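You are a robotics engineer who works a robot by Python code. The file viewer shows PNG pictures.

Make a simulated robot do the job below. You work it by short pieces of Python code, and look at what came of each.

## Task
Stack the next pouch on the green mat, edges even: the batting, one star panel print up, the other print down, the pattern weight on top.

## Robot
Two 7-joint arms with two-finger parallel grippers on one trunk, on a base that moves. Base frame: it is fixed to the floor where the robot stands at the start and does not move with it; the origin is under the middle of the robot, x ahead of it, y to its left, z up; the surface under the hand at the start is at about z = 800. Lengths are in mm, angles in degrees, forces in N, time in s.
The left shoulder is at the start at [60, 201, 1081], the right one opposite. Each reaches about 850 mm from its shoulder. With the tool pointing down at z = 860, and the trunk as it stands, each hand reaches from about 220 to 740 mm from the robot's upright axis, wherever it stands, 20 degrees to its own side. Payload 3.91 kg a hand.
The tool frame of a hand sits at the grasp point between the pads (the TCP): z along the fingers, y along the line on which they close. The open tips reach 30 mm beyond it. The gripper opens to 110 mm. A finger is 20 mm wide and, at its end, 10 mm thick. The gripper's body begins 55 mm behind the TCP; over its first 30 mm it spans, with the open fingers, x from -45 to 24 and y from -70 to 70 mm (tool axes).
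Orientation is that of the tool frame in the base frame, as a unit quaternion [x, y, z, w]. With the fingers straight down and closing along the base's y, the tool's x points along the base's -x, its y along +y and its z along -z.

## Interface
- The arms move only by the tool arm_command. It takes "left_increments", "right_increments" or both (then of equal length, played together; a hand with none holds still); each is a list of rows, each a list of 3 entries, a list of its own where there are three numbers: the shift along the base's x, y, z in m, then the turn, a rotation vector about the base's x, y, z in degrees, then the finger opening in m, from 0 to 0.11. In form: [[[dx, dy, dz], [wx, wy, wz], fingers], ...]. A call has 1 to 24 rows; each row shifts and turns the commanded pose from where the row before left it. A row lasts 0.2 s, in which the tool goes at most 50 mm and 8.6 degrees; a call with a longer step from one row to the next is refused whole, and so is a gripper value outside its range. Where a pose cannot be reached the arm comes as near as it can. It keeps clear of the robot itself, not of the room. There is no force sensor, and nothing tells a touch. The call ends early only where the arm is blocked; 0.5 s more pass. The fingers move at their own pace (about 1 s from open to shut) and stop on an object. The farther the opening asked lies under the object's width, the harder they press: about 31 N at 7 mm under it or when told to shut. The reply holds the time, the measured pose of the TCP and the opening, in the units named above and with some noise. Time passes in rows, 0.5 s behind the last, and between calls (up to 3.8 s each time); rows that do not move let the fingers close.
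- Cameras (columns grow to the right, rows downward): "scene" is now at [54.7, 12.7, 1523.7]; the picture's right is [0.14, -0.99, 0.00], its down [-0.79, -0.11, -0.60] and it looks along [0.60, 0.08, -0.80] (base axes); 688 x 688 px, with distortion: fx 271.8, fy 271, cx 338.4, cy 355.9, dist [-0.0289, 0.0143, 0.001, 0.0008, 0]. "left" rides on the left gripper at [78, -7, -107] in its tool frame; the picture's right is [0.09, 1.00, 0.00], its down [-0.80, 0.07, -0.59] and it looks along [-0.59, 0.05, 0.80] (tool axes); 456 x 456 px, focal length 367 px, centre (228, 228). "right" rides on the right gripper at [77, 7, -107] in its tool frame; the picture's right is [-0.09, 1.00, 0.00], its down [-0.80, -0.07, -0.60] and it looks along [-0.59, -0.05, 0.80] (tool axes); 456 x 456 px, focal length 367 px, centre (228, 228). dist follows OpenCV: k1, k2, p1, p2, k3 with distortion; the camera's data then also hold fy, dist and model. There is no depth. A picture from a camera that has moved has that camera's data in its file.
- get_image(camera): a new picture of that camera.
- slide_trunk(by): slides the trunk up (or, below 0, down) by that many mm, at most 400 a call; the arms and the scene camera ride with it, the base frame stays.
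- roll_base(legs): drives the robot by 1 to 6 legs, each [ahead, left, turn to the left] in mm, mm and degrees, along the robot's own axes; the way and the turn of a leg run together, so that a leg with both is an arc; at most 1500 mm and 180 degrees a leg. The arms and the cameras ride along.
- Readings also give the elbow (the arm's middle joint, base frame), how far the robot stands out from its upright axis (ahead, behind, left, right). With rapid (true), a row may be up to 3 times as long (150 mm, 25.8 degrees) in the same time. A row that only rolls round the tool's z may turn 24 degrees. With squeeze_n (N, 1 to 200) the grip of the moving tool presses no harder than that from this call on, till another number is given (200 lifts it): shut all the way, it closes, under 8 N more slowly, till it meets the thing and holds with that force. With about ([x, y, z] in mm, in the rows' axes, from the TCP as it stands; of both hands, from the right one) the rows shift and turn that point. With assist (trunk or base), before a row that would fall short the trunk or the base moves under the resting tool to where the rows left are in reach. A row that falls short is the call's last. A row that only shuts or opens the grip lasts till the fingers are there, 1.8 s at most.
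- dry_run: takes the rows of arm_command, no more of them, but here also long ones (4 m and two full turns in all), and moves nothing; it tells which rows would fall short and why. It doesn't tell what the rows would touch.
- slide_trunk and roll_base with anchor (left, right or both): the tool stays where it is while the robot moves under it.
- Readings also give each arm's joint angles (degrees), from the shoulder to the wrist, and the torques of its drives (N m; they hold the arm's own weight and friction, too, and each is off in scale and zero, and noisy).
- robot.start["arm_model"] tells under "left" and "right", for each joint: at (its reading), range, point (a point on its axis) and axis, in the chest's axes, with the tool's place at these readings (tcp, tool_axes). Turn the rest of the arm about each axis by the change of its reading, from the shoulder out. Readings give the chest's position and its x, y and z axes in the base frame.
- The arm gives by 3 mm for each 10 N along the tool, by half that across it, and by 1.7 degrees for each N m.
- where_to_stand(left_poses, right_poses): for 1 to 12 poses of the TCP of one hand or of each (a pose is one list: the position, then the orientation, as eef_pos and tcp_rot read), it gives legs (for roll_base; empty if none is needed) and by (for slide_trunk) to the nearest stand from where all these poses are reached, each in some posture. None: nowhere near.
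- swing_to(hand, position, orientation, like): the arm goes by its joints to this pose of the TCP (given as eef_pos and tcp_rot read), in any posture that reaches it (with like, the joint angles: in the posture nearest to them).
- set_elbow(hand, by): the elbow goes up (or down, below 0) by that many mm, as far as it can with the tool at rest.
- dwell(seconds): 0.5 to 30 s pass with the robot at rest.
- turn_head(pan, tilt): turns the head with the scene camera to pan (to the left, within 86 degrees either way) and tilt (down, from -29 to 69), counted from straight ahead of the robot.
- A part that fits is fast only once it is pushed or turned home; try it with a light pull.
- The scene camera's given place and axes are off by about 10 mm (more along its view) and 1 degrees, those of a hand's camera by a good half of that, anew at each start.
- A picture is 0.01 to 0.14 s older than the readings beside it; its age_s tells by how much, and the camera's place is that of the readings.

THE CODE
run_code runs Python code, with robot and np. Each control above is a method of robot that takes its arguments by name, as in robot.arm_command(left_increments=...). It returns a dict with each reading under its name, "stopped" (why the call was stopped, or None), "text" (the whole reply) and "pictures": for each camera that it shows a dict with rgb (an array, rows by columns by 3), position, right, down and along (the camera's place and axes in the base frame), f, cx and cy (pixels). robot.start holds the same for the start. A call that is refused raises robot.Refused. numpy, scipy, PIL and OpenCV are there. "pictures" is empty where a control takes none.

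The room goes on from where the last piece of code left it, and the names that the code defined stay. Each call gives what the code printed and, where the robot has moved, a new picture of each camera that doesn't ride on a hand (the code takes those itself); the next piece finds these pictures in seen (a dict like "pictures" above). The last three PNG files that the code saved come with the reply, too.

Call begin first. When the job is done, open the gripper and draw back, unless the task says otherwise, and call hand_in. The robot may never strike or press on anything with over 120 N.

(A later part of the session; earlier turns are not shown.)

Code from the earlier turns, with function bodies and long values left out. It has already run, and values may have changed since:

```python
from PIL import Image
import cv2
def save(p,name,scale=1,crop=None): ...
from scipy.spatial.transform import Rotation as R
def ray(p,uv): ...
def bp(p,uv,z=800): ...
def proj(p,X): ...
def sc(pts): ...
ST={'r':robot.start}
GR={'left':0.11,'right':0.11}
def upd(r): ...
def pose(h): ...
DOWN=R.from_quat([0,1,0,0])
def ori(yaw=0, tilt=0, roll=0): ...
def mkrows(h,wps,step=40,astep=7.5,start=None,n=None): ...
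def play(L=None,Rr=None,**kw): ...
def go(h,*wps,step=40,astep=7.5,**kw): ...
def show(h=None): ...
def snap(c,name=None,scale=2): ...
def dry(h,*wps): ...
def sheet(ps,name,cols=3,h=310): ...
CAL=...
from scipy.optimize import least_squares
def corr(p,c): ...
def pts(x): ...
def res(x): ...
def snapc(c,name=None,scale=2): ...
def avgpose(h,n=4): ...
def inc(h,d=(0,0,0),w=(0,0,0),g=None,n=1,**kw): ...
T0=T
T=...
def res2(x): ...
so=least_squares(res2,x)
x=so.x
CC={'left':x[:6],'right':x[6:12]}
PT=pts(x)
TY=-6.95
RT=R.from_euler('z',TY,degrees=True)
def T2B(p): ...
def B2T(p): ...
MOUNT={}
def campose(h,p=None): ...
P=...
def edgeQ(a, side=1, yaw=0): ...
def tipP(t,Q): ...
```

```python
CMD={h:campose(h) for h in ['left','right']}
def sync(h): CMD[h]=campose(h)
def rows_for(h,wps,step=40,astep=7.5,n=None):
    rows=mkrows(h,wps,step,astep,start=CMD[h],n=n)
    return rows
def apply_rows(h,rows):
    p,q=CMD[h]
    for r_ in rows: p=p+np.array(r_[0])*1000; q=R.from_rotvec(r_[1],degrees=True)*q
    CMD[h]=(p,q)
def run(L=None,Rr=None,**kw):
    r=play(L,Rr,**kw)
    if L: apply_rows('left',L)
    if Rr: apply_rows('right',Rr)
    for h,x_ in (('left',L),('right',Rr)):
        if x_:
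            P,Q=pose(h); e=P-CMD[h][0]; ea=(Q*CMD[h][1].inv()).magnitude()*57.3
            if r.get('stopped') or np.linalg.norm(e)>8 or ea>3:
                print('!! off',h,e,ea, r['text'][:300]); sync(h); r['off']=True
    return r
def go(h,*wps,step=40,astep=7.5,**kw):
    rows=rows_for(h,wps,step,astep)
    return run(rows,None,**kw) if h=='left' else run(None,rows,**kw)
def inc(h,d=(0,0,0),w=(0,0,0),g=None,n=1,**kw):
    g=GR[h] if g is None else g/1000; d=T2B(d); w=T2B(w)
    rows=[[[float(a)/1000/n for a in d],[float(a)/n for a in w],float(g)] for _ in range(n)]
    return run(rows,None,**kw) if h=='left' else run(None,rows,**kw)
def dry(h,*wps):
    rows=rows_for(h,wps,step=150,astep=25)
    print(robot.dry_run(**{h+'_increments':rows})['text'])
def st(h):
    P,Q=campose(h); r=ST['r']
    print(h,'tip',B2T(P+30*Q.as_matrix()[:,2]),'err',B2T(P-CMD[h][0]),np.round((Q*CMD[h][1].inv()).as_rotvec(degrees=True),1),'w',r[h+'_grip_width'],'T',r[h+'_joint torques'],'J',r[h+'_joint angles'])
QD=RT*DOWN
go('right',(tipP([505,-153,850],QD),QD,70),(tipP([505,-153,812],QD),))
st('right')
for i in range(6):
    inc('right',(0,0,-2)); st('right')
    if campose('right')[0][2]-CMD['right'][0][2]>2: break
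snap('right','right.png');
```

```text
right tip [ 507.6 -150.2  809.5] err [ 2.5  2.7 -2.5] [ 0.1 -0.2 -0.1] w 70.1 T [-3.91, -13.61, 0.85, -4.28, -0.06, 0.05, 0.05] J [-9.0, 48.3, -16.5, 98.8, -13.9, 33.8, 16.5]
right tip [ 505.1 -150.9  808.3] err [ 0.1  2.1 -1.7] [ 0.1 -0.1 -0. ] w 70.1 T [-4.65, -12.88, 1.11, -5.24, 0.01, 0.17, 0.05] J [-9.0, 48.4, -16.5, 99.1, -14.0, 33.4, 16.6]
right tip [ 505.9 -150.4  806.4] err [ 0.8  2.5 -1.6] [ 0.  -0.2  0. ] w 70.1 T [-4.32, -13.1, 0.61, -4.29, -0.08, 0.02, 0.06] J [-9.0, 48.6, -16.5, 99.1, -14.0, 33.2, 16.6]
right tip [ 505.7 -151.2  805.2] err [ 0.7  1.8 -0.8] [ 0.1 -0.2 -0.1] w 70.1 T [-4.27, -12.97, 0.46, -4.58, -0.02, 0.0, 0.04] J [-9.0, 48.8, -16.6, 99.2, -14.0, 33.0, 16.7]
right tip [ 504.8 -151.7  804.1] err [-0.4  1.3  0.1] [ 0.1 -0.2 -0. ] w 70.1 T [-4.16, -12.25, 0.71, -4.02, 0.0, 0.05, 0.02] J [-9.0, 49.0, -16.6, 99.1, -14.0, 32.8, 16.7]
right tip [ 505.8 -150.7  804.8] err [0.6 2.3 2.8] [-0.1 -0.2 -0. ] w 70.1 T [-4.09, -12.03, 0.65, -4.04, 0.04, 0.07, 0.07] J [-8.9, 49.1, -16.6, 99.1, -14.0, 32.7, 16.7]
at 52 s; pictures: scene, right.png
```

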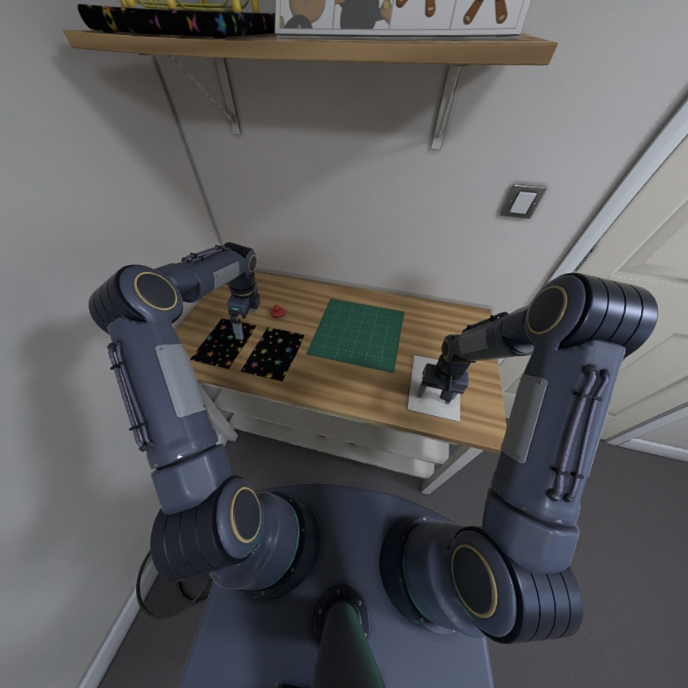

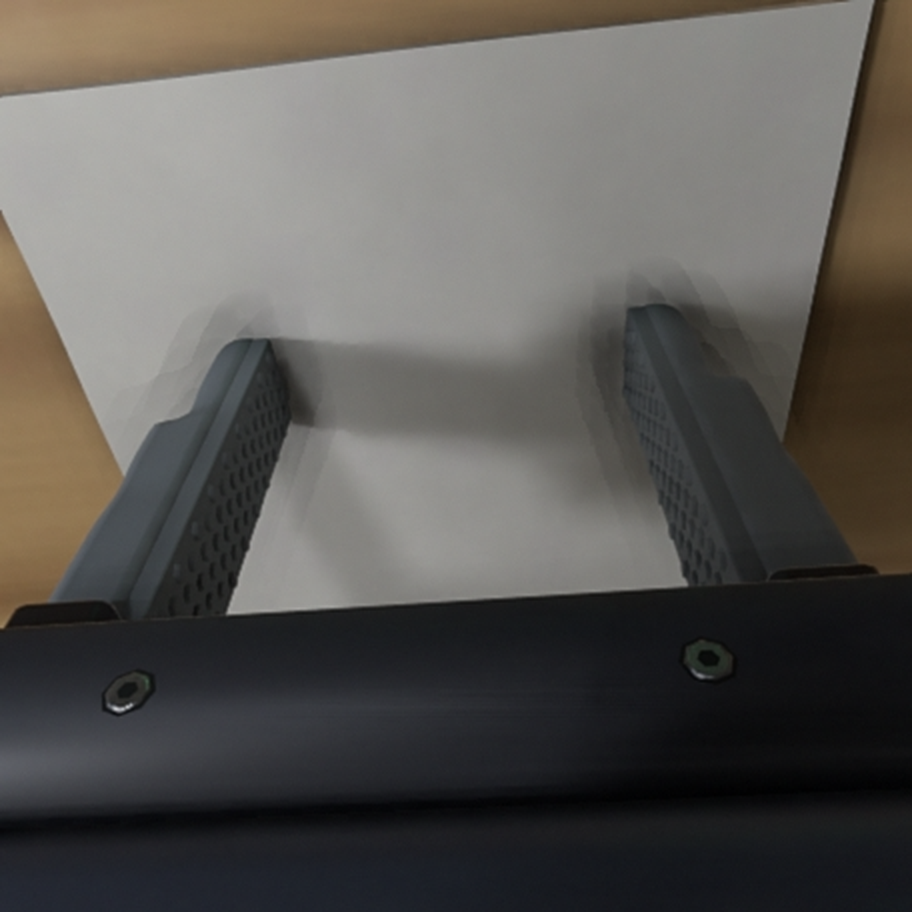

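```python
inc('right',(-30,0,0),n=5); st('right'); p=snapc('right','right.png')
```

```text
right tip [ 475.  -150.2  803.7] err [-0.1  2.7  1.7] [ 0.1 -0.3 -0. ] w 70.1 T [-3.72, -11.71, 0.52, -3.07, -0.09, 0.37, 0.04] J [-10.8, 46.7, -18.0, 105.9, -14.7, 28.5, 18.2]
at 53 s; pictures: scene, right.png
```

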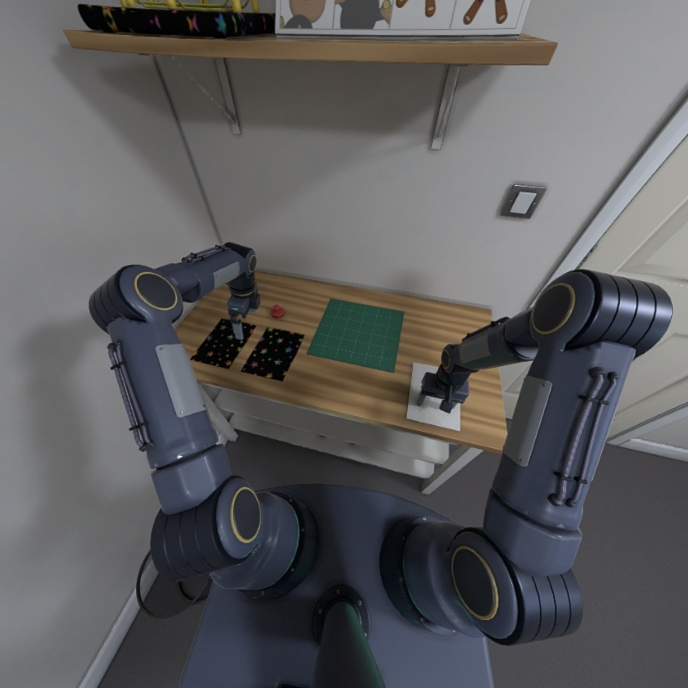

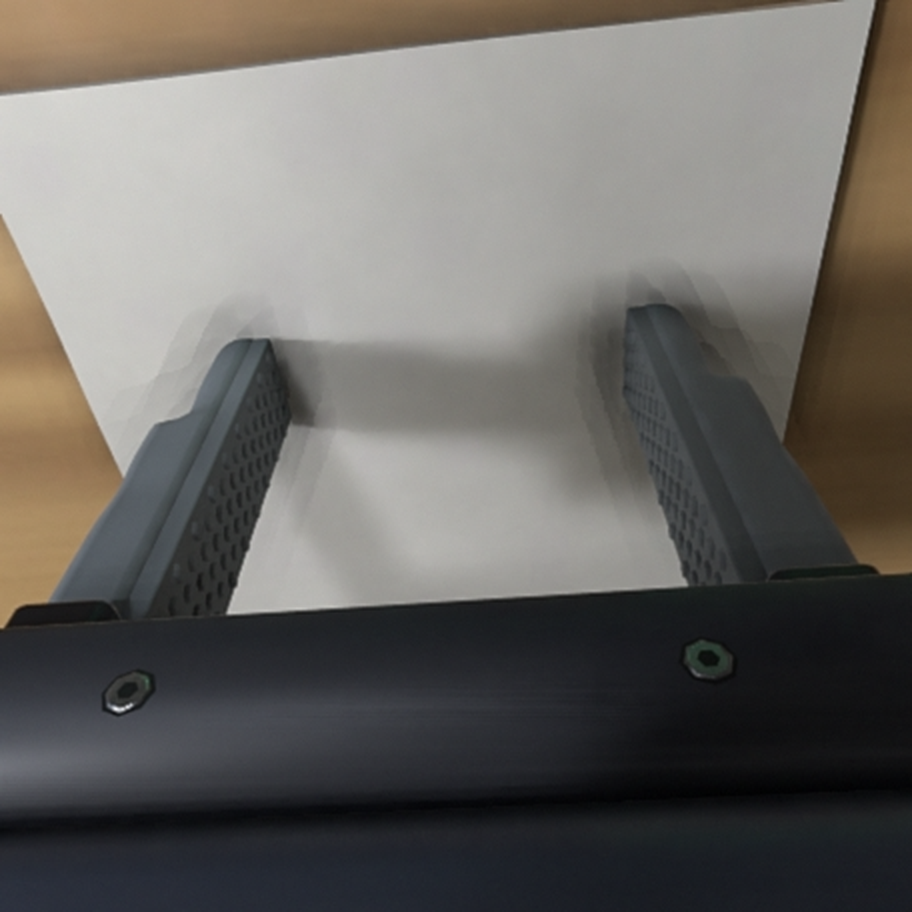

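```python
inc('right',(-64,0,0),n=8); st('right'); p0=snapc('right')
inc('right',(0,0,10),n=2); inc('right',(-10,0,90),g=110,n=3); st('right'); p1=snapc('right')
sheet([p0,p1],'right.png',2)
S=snap('scene'); save(S,'s.png',5,(370,330,520,470))
```

```text
right tip [ 412.7 -151.5  804.7] err [1.5 1.5 2.7] [ 0.  -0.5  0.1] w 70.1 T [-3.58, -9.5, 0.3, -1.93, -0.02, 0.36, 0.1] J [-15.5, 43.2, -21.5, 119.1, -16.1, 19.7, 21.6]
right tip [ 400.4 -152.2  900.7] err [-0.7  0.8 -1.3] [-0.  -0.1 -0. ] w 110.0 T [-2.64, -7.52, 1.14, -5.17, 0.01, 0.14, 0.0] J [-23.1, 25.7, -23.3, 120.7, -16.9, 37.0, 22.6]
at 57 s; pictures: scene, right.png, s.png
```

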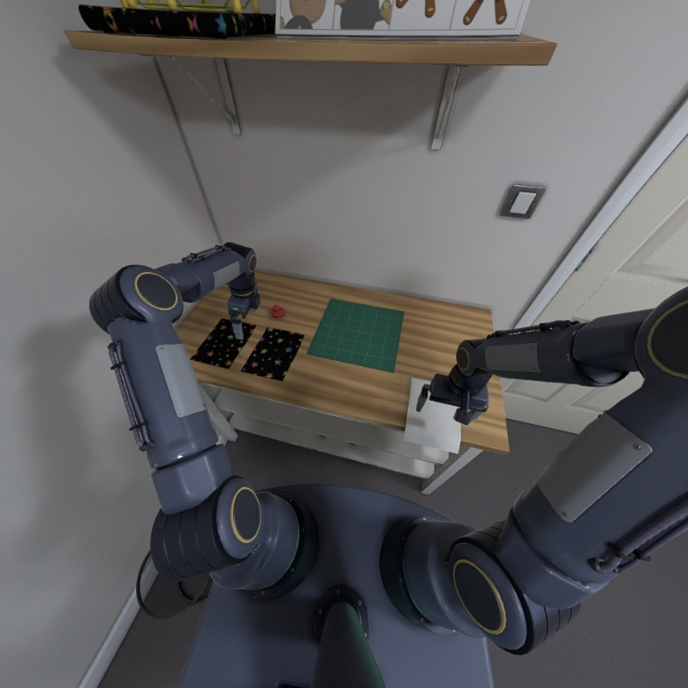

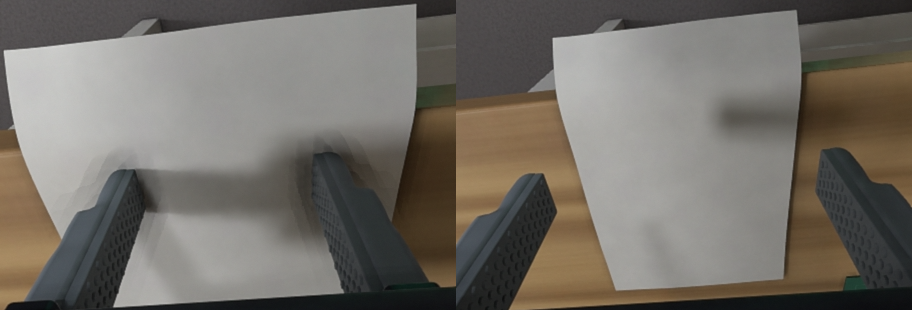

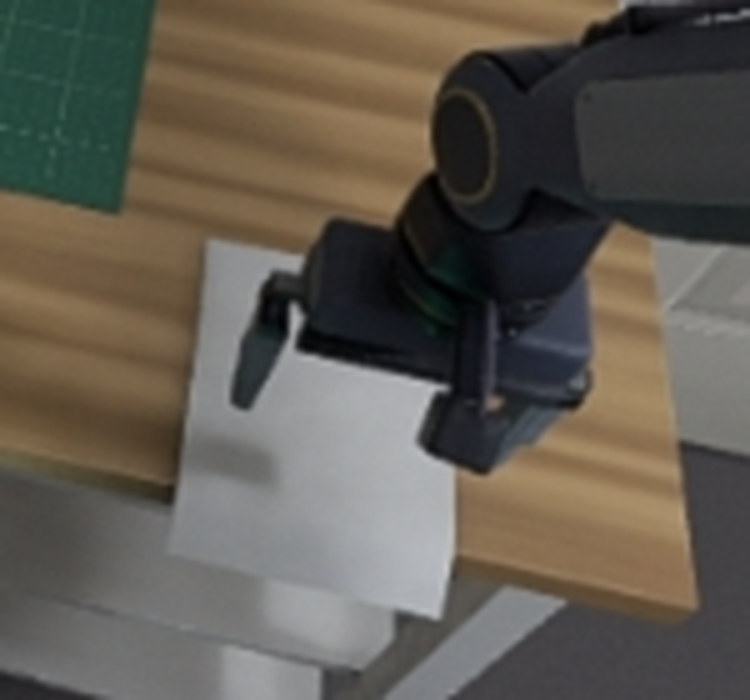

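```python
def tri(obs):
    A=np.zeros((3,3));b=np.zeros(3)
    for p,uv in obs:
        d=ray(p,uv)[0]; d/=np.linalg.norm(d); M=np.eye(3)-np.outer(d,d); A+=M;b+=M@p['position']
    return np.linalg.solve(A,b)
print(B2T(tri([(p0,(4,50)),(p1,(553-456,38))])),B2T(tri([(p0,(416,4)),(p1,(797-456,10))])))
print(B2T(bp(p1,[(0,104),(95,92),(348,73),(454,57)])),B2T(bp(p1,[(617-456,290),(784-456,278)],805)))
upd(robot.slide_trunk(by=60)); sync('left'); sync('right'); st('right'); st('left')
for side in (1,-1):
  for a in (35,45,55):
    Q=edgeQ(a,side)
    print(side,a,end=' ');dry('right',(tipP([380,-153,880],Q),Q),(tipP([350,-153,830],Q),Q),(tipP([350,-153,795],Q),Q),(tipP([380,-153,803],Q),Q),(tipP([500,-153,950],Q),Q),(tipP([780,127,1000],Q),Q),(tipP([636,127,812],Q),Q))
```

```text
[ 356.5 -223.8  797.6] [354.9 -85.3 807.7]
[[ 387.3 -297.6  800. ]
 [ 385.8 -233.9  800. ]
 [ 389.8  -76.5  800. ]
 [ 386.8  -15.1  800. ]] [[ 560.9 -227.9  805. ]
 [ 559.1  -79.1  805. ]]
right tip [ 402.  -151.8  960.4] err [0. 0. 0.] [0. 0. 0.] w 110.0 T [-3.46, -8.03, 0.76, -4.73, -0.1, 0.17, 0.1] J [-23.7, 25.9, -23.9, 120.7, -16.4, 36.9, 22.1]
left tip [546.3 456.2 980. ] err [0. 0. 0.] [0. 0. 0.] w 110.0 T [-6.25, -17.42, 3.78, -5.24, -0.14, 0.12, -0.01] J [19.7, 49.5, 16.6, 61.2, -45.3, 71.4, -83.4]
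1 35 right hand would fall short: row 5, 6, 7, 8, 9 (row 5: the arm would meet the robot's body; short by 7.0 mm and 7.0 degrees; another posture of the arm reaches the last pose; with assist the robot looks for a place from which the rows are in reach)
1 45 right hand would fall short: row 5, 6, 7 (row 5: the arm would meet the robot's body; short by 40.0 mm and 0.0 degrees; another posture of the arm reaches the last pose; with assist the robot looks for a place from which the rows are in reach)
1 55 right hand would fall short: row 6 (row 6: the arm would meet the robot's body; short by 36.0 mm and 0.0 degrees; another posture of the arm reaches the last pose; with assist the robot looks for a place from which the rows are in reach)
-1 35 right hand would fall short: row 5, 6, 7, 8, 9 (row 5: the arm would meet the robot's body; short by 7.0 mm and 6.0 degrees; another posture of the arm reaches the last pose; with assist the robot looks for a place from which the rows are in reach)
-1 45 right hand would fall short: row 5, 6, 7 (row 5: the arm would meet the other arm; short by 39.0 mm and 0.0 degrees; another posture of the arm reaches the last pose; with assist the robot looks for a place from which the rows are in reach)
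-1 55 right hand would fall short: row 6 (row 6: the arm would meet the robot's body; short by 36.0 mm and 0.0 degrees; another posture of the arm reaches the last pose; with assist the robot looks for a place from which the rows are in reach)
at 58 s; pictures: scene
```

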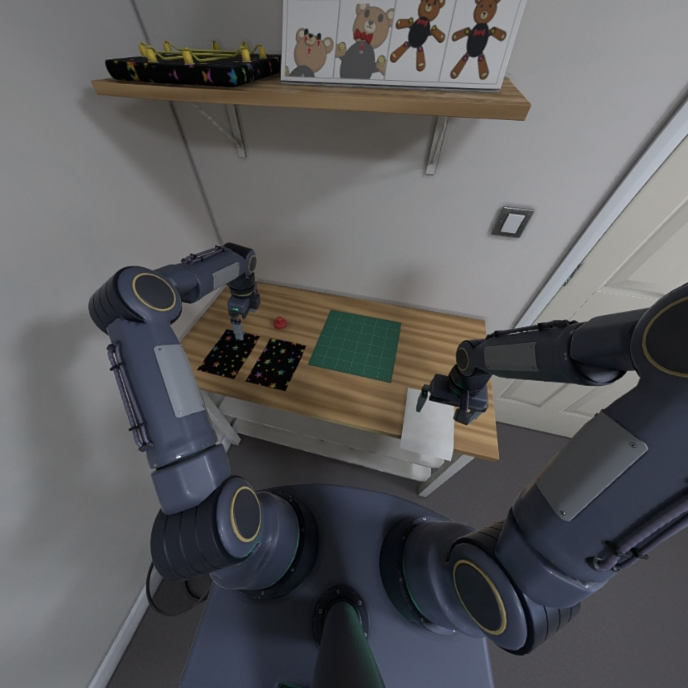

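```python
ps=[]
for pan in (86,-86):
    r=upd(robot.turn_head(pan=pan,tilt=55)); ps.append(snap('scene'))
upd(robot.turn_head(pan=0,tilt=55))
sheet(ps,'around.png',2,688)
print(bp(ps[0],[(344,344)],0))
```

```text
[[ 102.5 1283.6    0. ]]
at 65 s; pictures: scene, around.png
```

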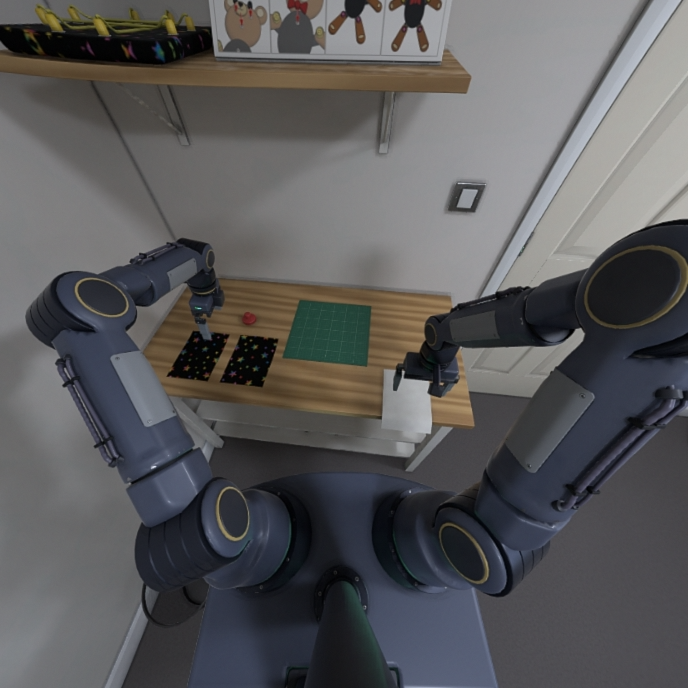

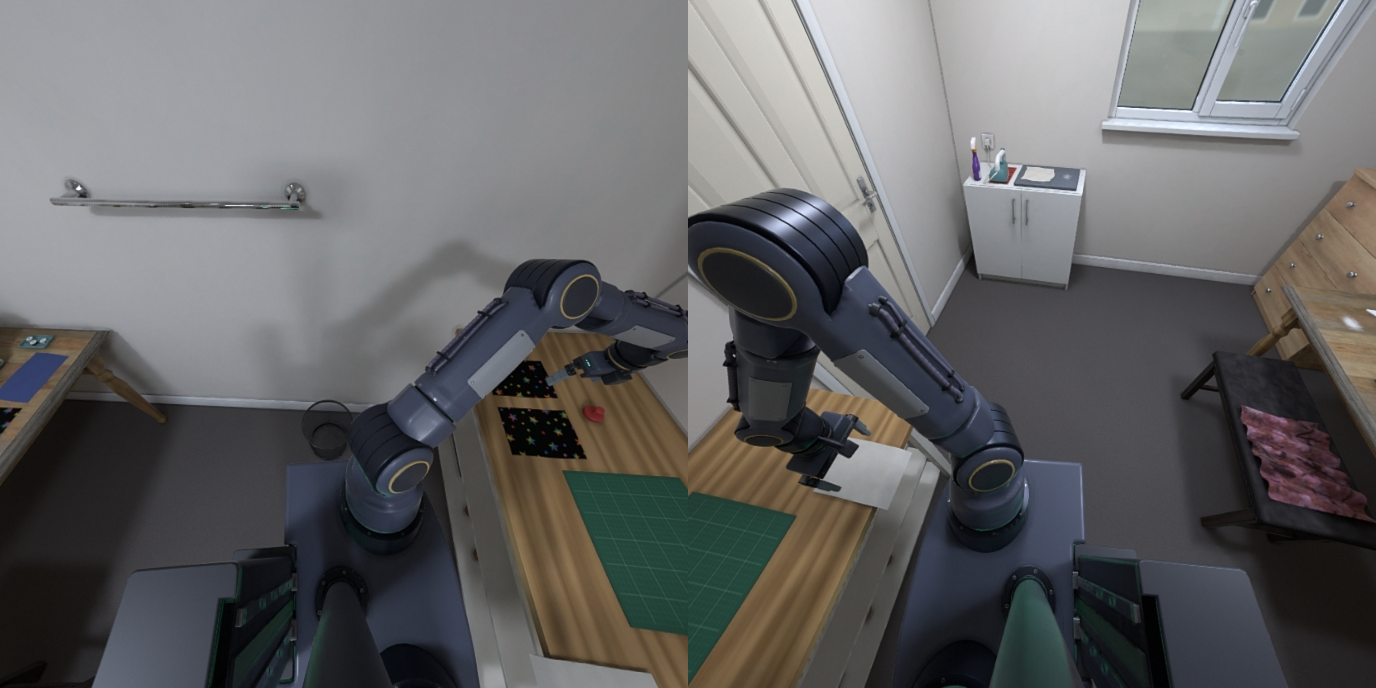

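```python
print(bp(ps[1],[(527,352),(575,535)],450),bp(ps[1],[(515,522),(495,398)],0),bp(ps[0],[(108,332),(0,480)],750),bp(ps[0],[(162,421),(330,440)],0), bp(ps[0],[(330,430)],300))
```

```text
[[-939.7 -964.1  450. ]
 [-847.  -163.6  450. ]] [[-900.  -230.9    0. ]
 [-976.  -924.3    0. ]] [[-902.1  844.7  750. ]
 [-972.8  299.4  750. ]] [[-1060.9   772.6     0. ]
 [  -37.5   585.7     0. ]] [[-31.7 538.5 300. ]]
at 65 s; pictures: none, as the robot has not moved
```

```python
def base(legs,**kw):
    r=upd(robot.roll_base(legs=legs,**kw)); sync('left'); sync('right'); print('base',r['robot x, y, heading'],B2T(np.r_[r['robot x, y, heading'][:2],0])[:2],r['stands out']); return r
def trunk(by,**kw):
    r=upd(robot.slide_trunk(by=by,**kw)); sync('left'); sync('right'); return r
base([[-150,10,-6.9]]); st('left'); st('right')
for side in (1,-1):
  for a in (30,45):
    Q=edgeQ(a,side)
    print(side,a,end=' ');dry('right',(tipP([330,-153,880],Q),Q),(tipP([330,-153,795],Q),Q),(tipP([380,-153,803],Q),Q),(tipP([500,-153,950],Q),Q))
```

```text
base [-145.2, 20.8, -6.7] [-146.6    3.1] [671.0, 287.0, 460.0, 305.0]
left tip [454.5 388.2 978.7] err [0. 0. 0.] [0. 0. 0.] w 110.0 T [-5.35, -18.37, 3.39, -5.03, -0.18, 0.01, 0.03] J [19.6, 49.8, 16.5, 60.8, -45.3, 71.5, -83.4]
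right tip [ 236.3 -197.   960.8] err [0. 0. 0.] [0. 0. 0.] w 110.0 T [-3.46, -8.37, 0.53, -4.16, -0.1, 0.13, 0.12] J [-23.6, 26.1, -23.9, 120.4, -16.3, 37.1, 22.0]
1 30 every row is in reach
1 45 every row is in reach
-1 30 every row is in reach
-1 45 every row is in reach
at 67 s; pictures: scene
```

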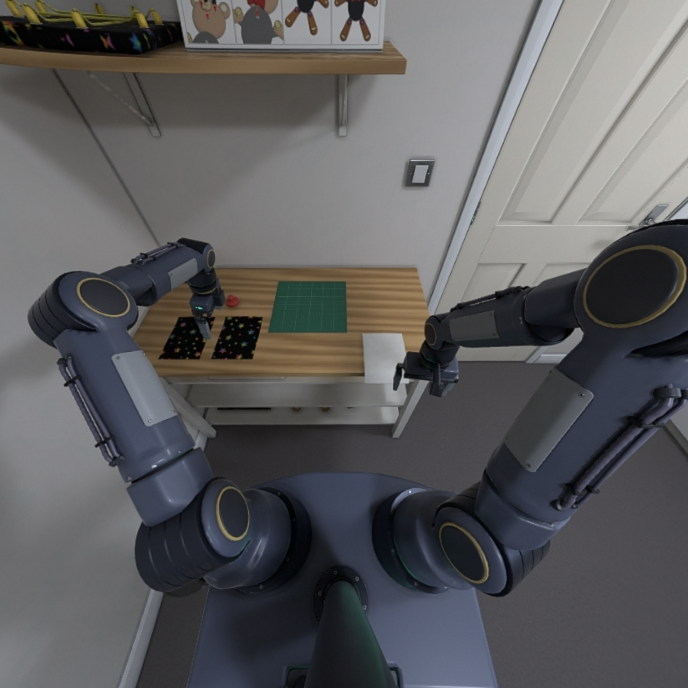

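```python
Q=edgeQ(35,1)
go('right',(tipP([320,-153,880],Q),Q,50),(tipP([325,-153,805],Q),Q)); st('right')
p2=snapc('right')
def mark(p,polys,name,scale=2):
    im=cv2.resize(p['rgb'],None,fx=scale,fy=scale,interpolation=cv2.INTER_CUBIC).copy()
    for poly in polys:
        poly=np.array(poly,float); 
        if len(poly)==1:
            u=(proj(p,T2B(poly))[0]+.5)*scale; cv2.circle(im,tuple(int(round(a)) for a in u),4,(255,0,0),1); continue
        pp=np.vstack([np.linspace(poly[i],poly[i+1],8) for i in range(len(poly)-1)])
        pp=pp[(T2B(pp)-p['position'])@p['along']>20]
        if len(pp)<2: continue
        u=(proj(p,T2B(pp))+.5)*scale
        cv2.polylines(im,[np.round(u*8).astype(np.int32)],False,(255,0,0),1,cv2.LINE_AA,3)
    Image.fromarray(im).save(name)
EDGE=[[387,-400,800],[387,800,800]]
mark(p2,[EDGE,[[560,-228,805],[560,-79,805]]],'right.png')
```

```text
right tip [ 320.9 -156.5  804.1] err [-4.1 -3.4 -0.8] [-0.2  0.2 -0.1] w 49.9 T [-3.56, -12.24, 2.16, 0.97, -0.46, -0.79, 0.06] J [9.0, 74.7, 1.5, 126.0, 5.2, -78.4, 66.3]
at 70 s; pictures: scene, right.png
```

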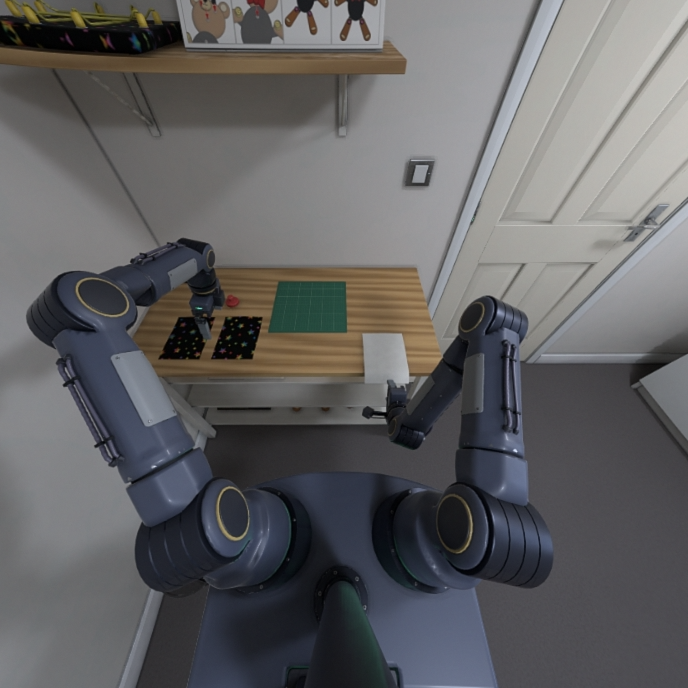

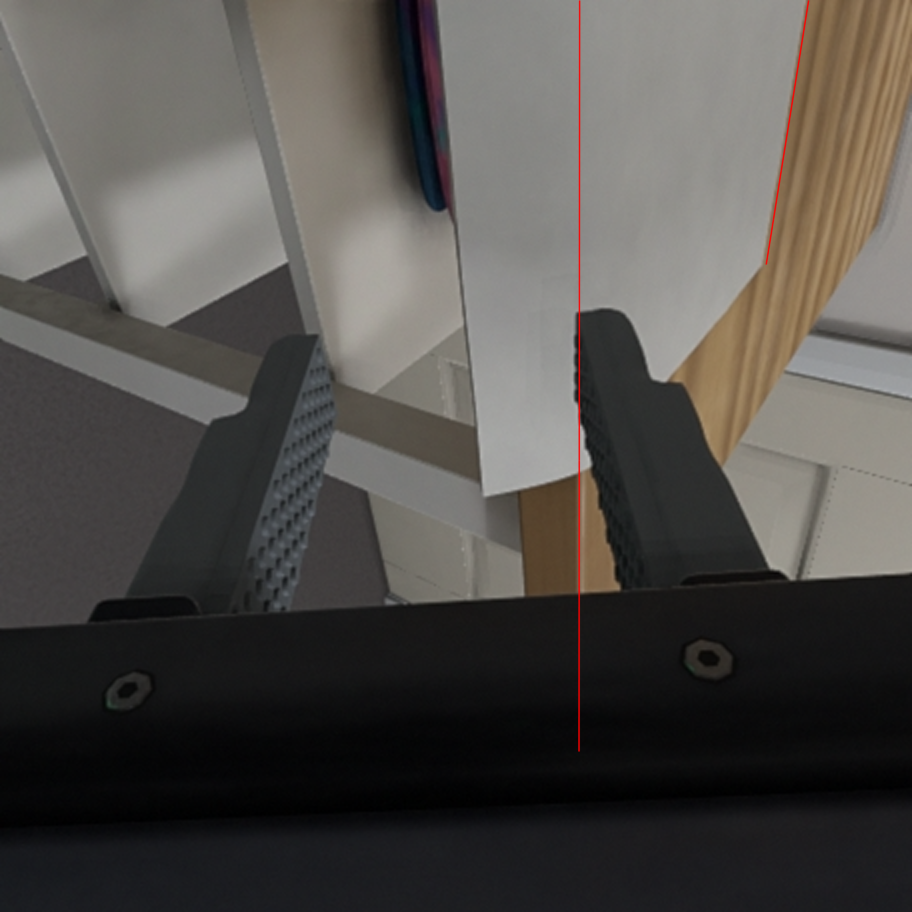

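```python
sync('right')
def bpplane(p,uv,axis,val):
    d=B2T(ray(p,uv)); o=B2T(p['position']); t=(val-o[axis])/d[:,axis]; return o+d*t[:,None]
print(bpplane(p2,np.array([(484,496),(520,491),(590,468)])/2,1,-228))
print(B2T(tri([(p0,(4,50)),(p1,(553-456,38)),(p2,(242,248))])))
print(bpplane(p2,np.array([(520,500),(578,500)])/2,0,387))
```

```text
[[ 355.9 -228.   783.9]
 [ 363.4 -228.   792.5]
 [ 384.  -228.   806. ]]
[ 358.4 -230.6  782.6]
[[ 387.  -256.2  776.3]
 [ 387.  -246.2  800.1]]
at 70 s; pictures: none, as the robot has not moved
```

```python
Q=edgeQ(12,1)
dry('right',(tipP([330,-153.5,798],Q),Q),(tipP([378,-153.5,798],Q),Q))
go('right',(tipP([330,-153.5,798],Q),Q,64)); st('right'); 
go('right',(tipP([376,-153.5,798],Q),Q),step=12); st('right')
p3=snapc('right'); mark(p3,[EDGE],'right.png'); print(ST['r']['right_elbow'])
```

```text
every row is in reach
right tip [ 331.2 -151.5  798.1] err [1.2 2.  0. ] [ 0.1 -0.2 -0.2] w 63.8 T [-4.31, -11.9, 1.74, 1.79, -0.4, -1.21, 0.04] J [10.5, 91.9, -3.8, 115.7, -7.2, -106.9, 70.3]
right tip [ 375.9 -151.6  797.9] err [-0.1  2.  -0.2] [ 0.1 -0.1 -0.2] w 63.8 T [-4.53, -13.23, 1.99, 1.04, -0.39, -1.11, 0.05] J [10.0, 88.6, -2.5, 110.2, -6.2, -97.9, 70.2]
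[213.5, -285.6, 1125.7]
at 73 s; pictures: scene, right.png
```

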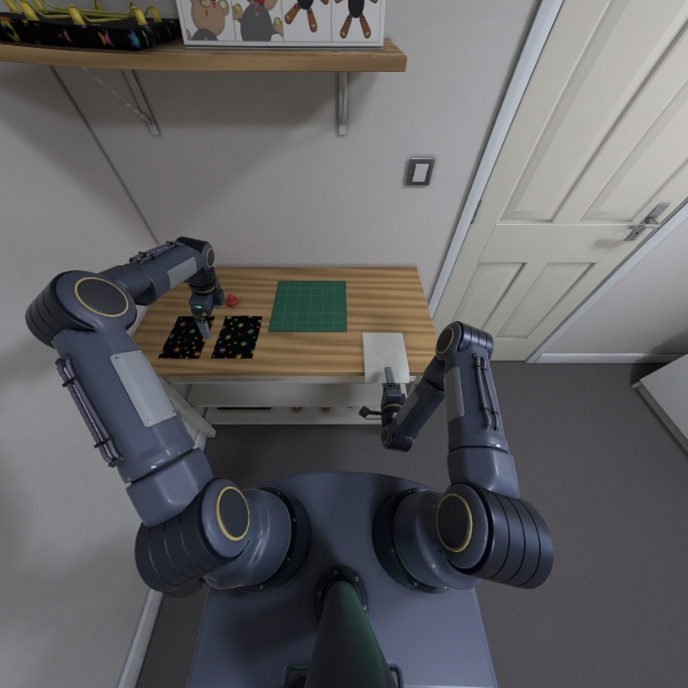

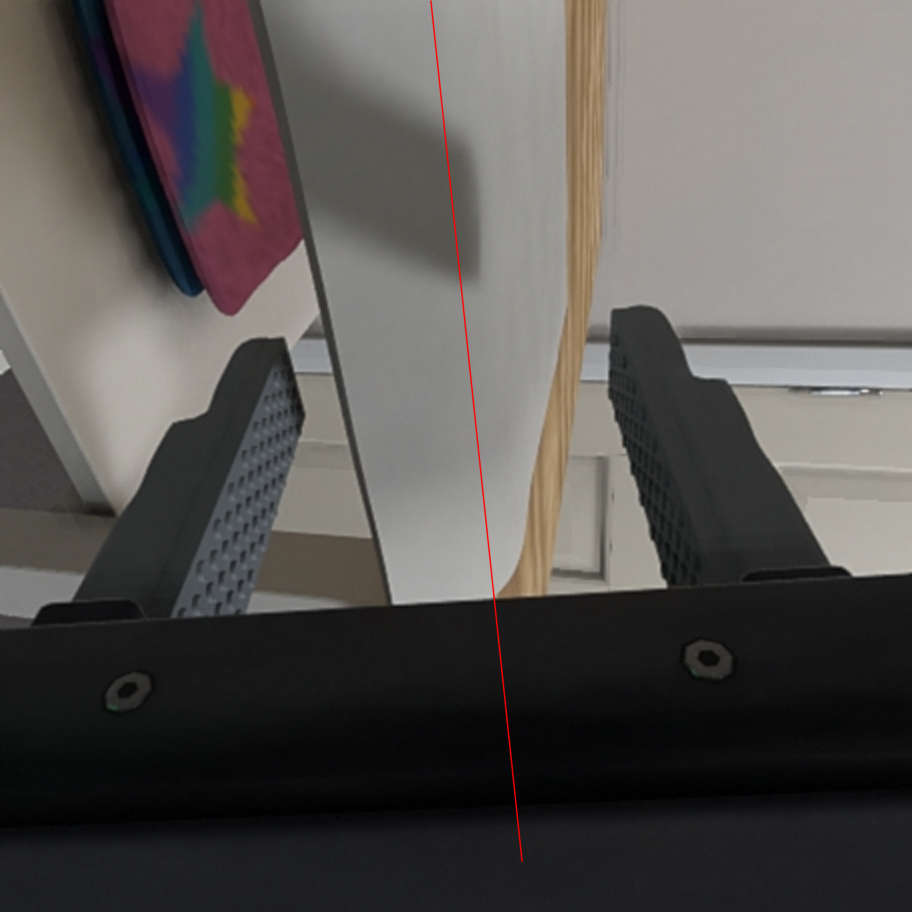

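```python
def griprows(h,g0,g1,n,d=(0,0,0)):
    d=T2B(d)
    return [[[float(a)/1000/n for a in d],[0,0,0],float(g0+(g1-g0)*(i+1)/n)/1000] for i in range(n)]
def grip(h,g1,n=6,d=(0,0,0),wait=3,**kw):
    rows=griprows(h,GR[h]*1000,g1,n,d)+[[[0,0,0],[0,0,0],g1/1000]]*wait
    return run(rows,None,**kw) if h=='left' else run(None,rows,**kw)
grip('right',20,6,(2,0,6)); pa=snapc('right')
grip('right',0,5); st('right'); pb=snapc('right')
sheet([pa,pb],'right.png',2)
```

```text
right tip [ 377.8 -150.4  804.5] err [-0.2  3.1  0.4] [ 0.1 -0.2 -0.1] w 3.5 T [-4.35, -13.19, 2.21, 0.91, -0.44, -1.05, 0.1] J [9.8, 87.6, -2.1, 110.8, -6.0, -97.6, 69.9]
at 77 s; pictures: scene, right.png
```

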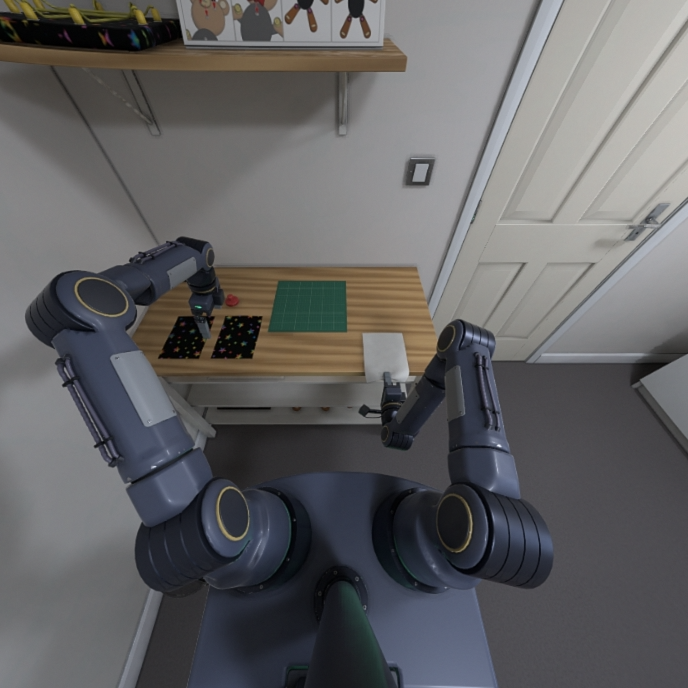

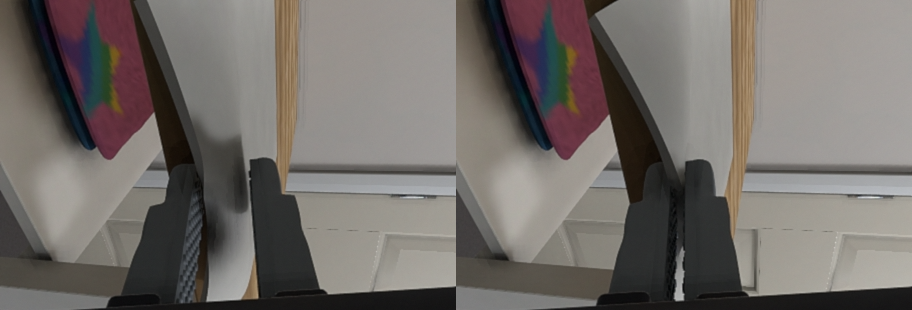

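```python
y0=-153.5
def W(t,a,side=1,yaw=0): 
    Q=edgeQ(a,side,yaw); return (tipP(t,Q),Q)
wp=[W([385,y0,835],25),W([410,y0,880],40),W([450,y0,930],55)]
dry('right',*wp,W([500,y0,990],65),W([510,y0,1030],65))
go('right',*wp,step=20); st('right'); pa=snapc('right'); Sa=snap('scene')
go('right',W([500,y0,990],65),W([510,y0,1030],65),step=20); st('right'); pb=snapc('right'); Sb=snap('scene')
sheet([pa,pb],'right.png',2)
sheet([cv2.resize(s_['rgb'][230:420,300:490],None,fx=3,fy=3,interpolation=cv2.INTER_CUBIC) for s_ in (Sa,Sb)],'s.png',2)
```

```text
every row is in reach
right tip [ 450.7 -151.4  931.4] err [0.5 2.2 1.3] [-0.3 -0.5 -0. ] w 3.5 T [-4.2, -13.2, 0.25, -5.09, -0.11, -0.22, 0.07] J [-24.0, 48.6, -24.6, 103.7, 65.2, -6.1, 29.4]
right tip [ 511.9 -152.3 1029.4] err [ 1.9  1.2 -0.7] [-0.1 -0.1 -0. ] w 3.5 T [-4.57, -13.96, -4.53, -6.22, 0.1, -0.35, 0.02] J [-43.5, 63.7, -68.6, 77.0, 50.7, 46.3, 64.6]
at 83 s; pictures: scene, right.png, s.png
```

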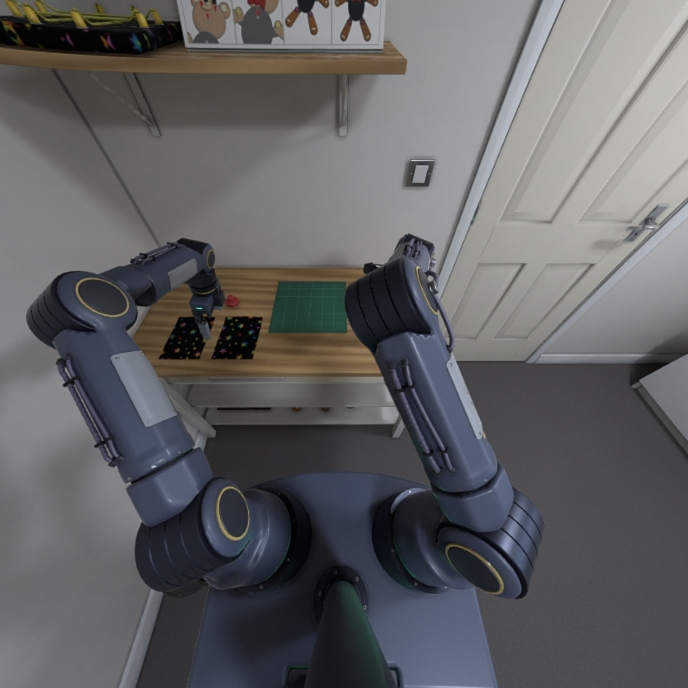

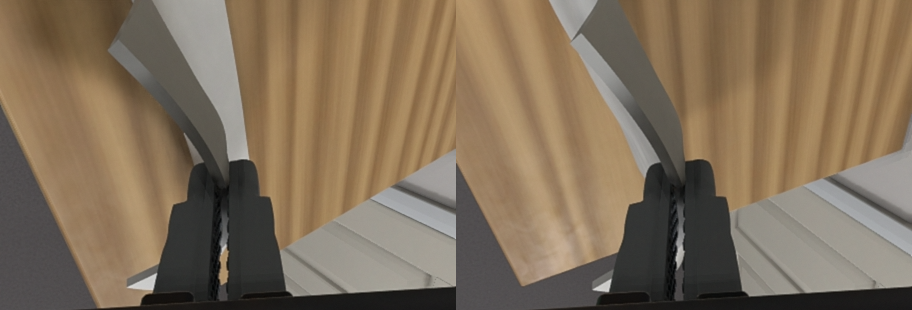

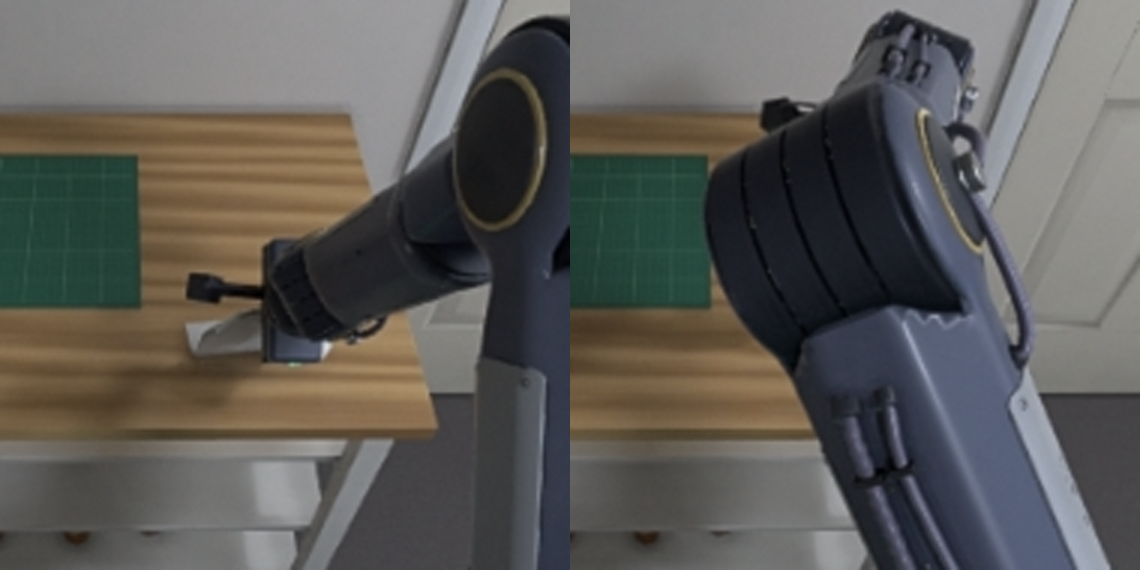

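```python
S0=robot.start['pictures']['scene']
print('shelf corner',B2T(tri([(S0,(549,66)),(Sb,(405,73))])), 'elbow',B2T(ST['r']['right_elbow']))
base([[170,90,0]]); st('left'); st('right'); print(B2T(ST['r']['right_elbow']))
def LK(t,yaw,tilt,roll=0):
    Q=RT*ori(yaw,tilt,roll); return (tipP(t,Q),Q)
dry('left',LK([680,400,950],-90,20))
```

```text
shelf corner [ 677.1 -128.3 1466.2] elbow [ 138.4  -55.3 1353.4]
base [32.4, 91.7, -7.1] [21.1 94.9] [674.0, 287.0, 461.0, 298.0]
left tip [620.  479.3 979.7] err [-1.8 -0.1  1.2] [0.1 0.1 0.1] w 110.0 T [-6.27, -17.84, 3.27, -5.06, -0.23, 0.06, 0.04] J [19.7, 49.6, 16.6, 61.2, -45.4, 71.3, -83.3]
right tip [ 680.2  -59.6 1029.5] err [-0.1  0.   0.2] [ 0. -0.  0.] w 3.5 T [-4.59, -14.06, -4.7, -6.18, 0.11, -0.27, -0.01] J [-43.5, 63.8, -68.5, 77.1, 50.7, 46.3, 64.6]
[ 302.    36.4 1349.5]
every row is in reach
at 85 s; pictures: scene
```

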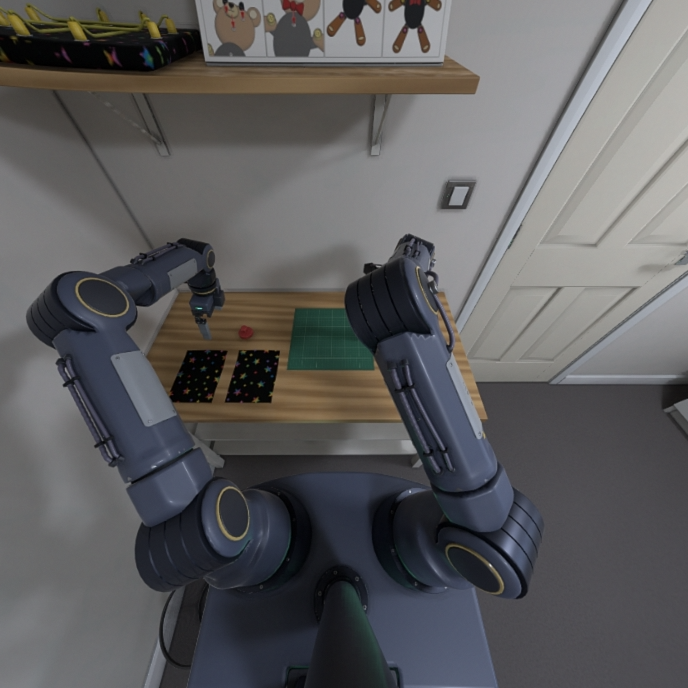

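```python
YC=127.0
dry('right',W([790,YC,1030],60),W([780,YC,985],60),W([700,YC,900],55),W([640,YC,815],45))
go('left',LK([690,370,930],-90,22)); 
go('right',W([790,YC,1030],60),step=25); upd(robot.dwell(seconds=1)); st('right'); print(B2T(ST['r']['right_elbow']))
pl=snapc('left','left.png')
```

```text
every row is in reach
right tip [ 791.2  127.1 1029.7] err [ 1.3  0.3 -0.2] [-0.2  0.3 -0.1] w 3.5 T [-5.82, -19.64, -2.29, -5.5, -0.18, -0.55, 0.09] J [-32.1, 86.3, -71.9, 19.1, 44.3, 63.6, 105.9]
[ 369.6   53.  1224.3]
at 92 s; pictures: scene, left.png
```

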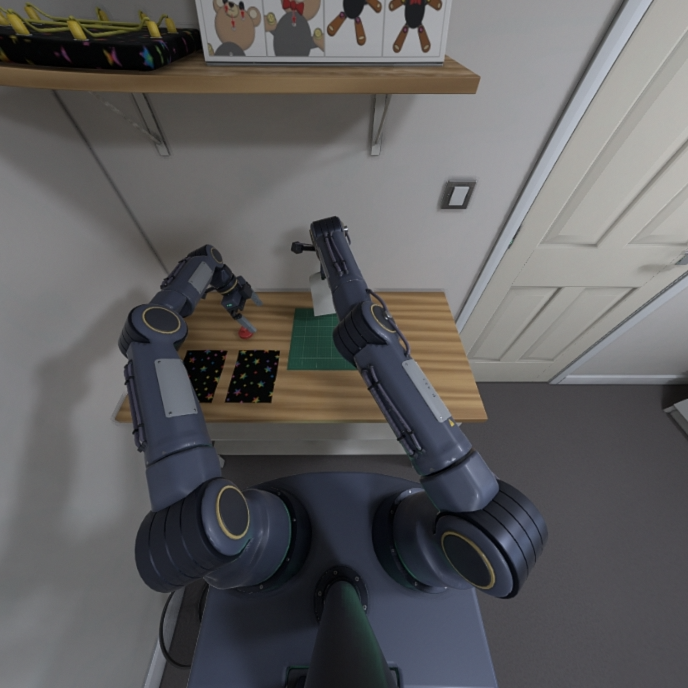

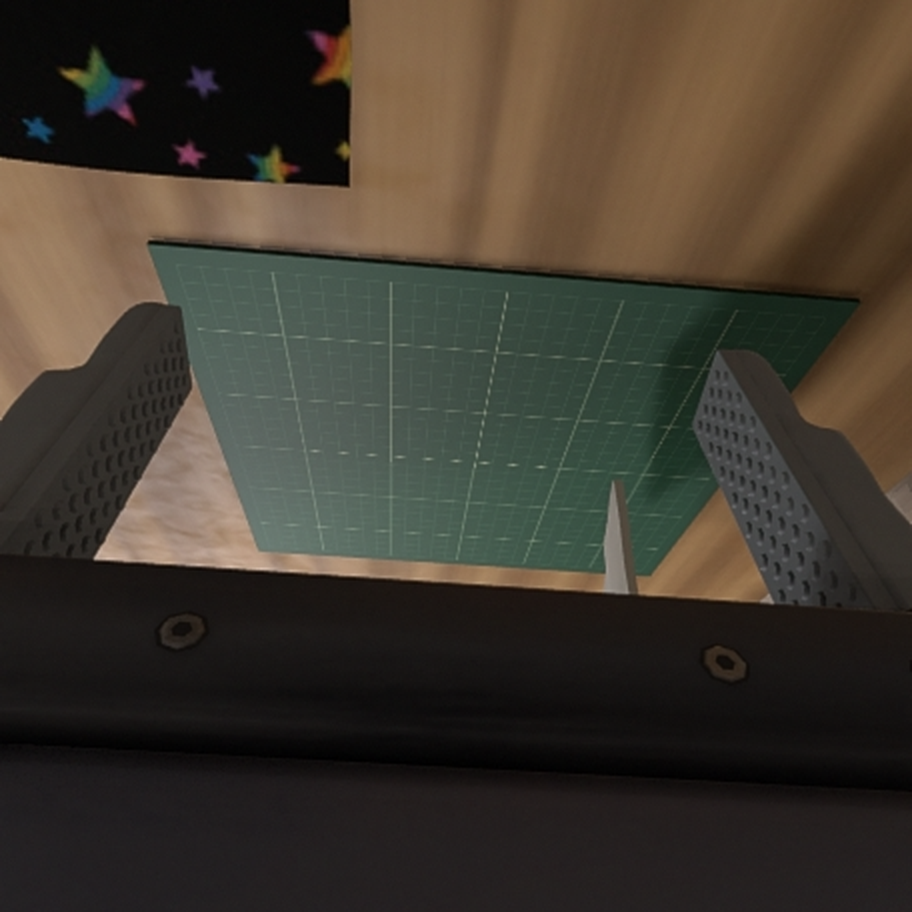

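```python
go('left',LK([700,370,930],-90,42))
go('right',W([803,YC,995],60),step=15); upd(robot.dwell(seconds=.5)); a=snapc('left')
go('right',W([795,YC,978],58),W([780,YC,958],56),step=10); b=snapc('left')
go('right',W([755,YC,925],54),step=12); c=snapc('left'); st('right')
sheet([a['rgb'][:310][::-1,::-1],b['rgb'][:310][::-1,::-1],c['rgb'][:310][::-1,::-1]],'left.png',3)
```

```text
!! off left [-2.7 -2.2  1.6] 5.186644726651096 time: 92.8
left_eef_pos: [739.4, 300.3, 953.9]
left_tcp_rot: [0.71, 0.63, -0.236, 0.21]
left_grip_width: 110.0
left_joint angles: [19.6, 84.0, 35.5, 2.7, -19.3, 98.6, -106.4]
left_joint torques: [-7.13, -20.71, 0.64, -3.98, 0.51, 0.12, 0.05]
left_elbow: [445.8, 358.5, 1133.6]
left hand out of reach,
right tip [755.8 124.9 925. ] err [ 0.7 -2.2 -0.1] [ 0.2 -0.1  0. ] w 3.5 T [-5.63, -18.14, -5.24, -5.4, -0.02, -0.68, 0.05] J [-45.2, 90.2, -66.3, 53.2, 53.0, 34.2, 92.4]
at 99 s; pictures: scene, left.png
```

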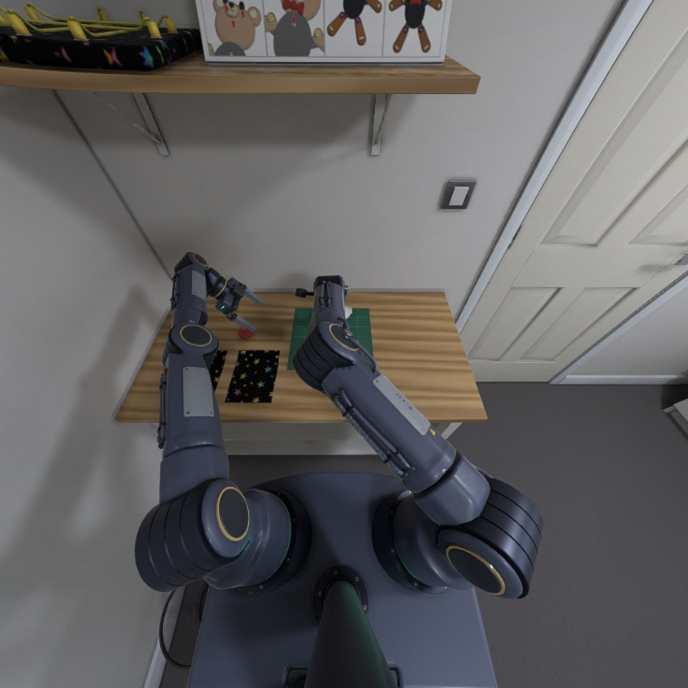

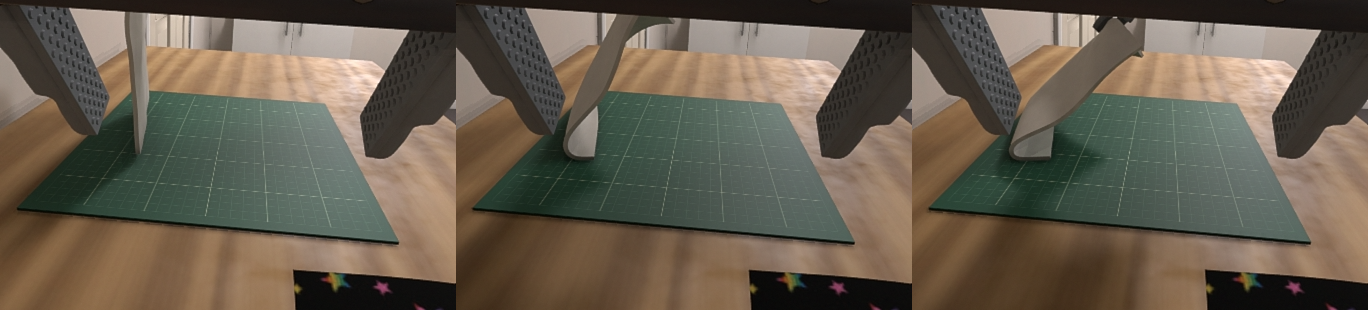

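```python
go('right',W([785,YC,975],58),W([790,YC,1020],62),step=15)
base([[40,0,0]]); upd(robot.dwell(seconds=1)); sync('left'); sync('right')
go('left',LK([705,370,930],-90,42))
dry('right',W([825,YC,1000],70),W([815,YC,987],70),W([765,YC,965],70),W([700,YC,900],55))
st('right'); a=snapc('left'); sheet([a['rgb'][:310][::-1,::-1]],'left.png',1)
```

```text
base [68.5, 83.1, -6.9] [57.9 90.8] [782.0, 287.0, 478.0, 294.0]
right hand would fall short: row 1, 2 (row 1: joint 4 at its end (1 is at the shoulder); short by 15.0 mm and 7.0 degrees; another posture of the arm reaches the last pose; with assist the robot looks for a place from which the rows are in reach)
right tip [ 830.9  127.4 1018.8] err [-0.  -0.  -0.1] [-0.  0.  0.] w 3.5 T [-6.23, -20.06, -1.1, -5.06, -0.18, -0.46, 0.03] J [-26.7, 88.5, -72.3, 8.6, 44.3, 68.5, 109.3]
at 106 s; pictures: scene, left.png
```

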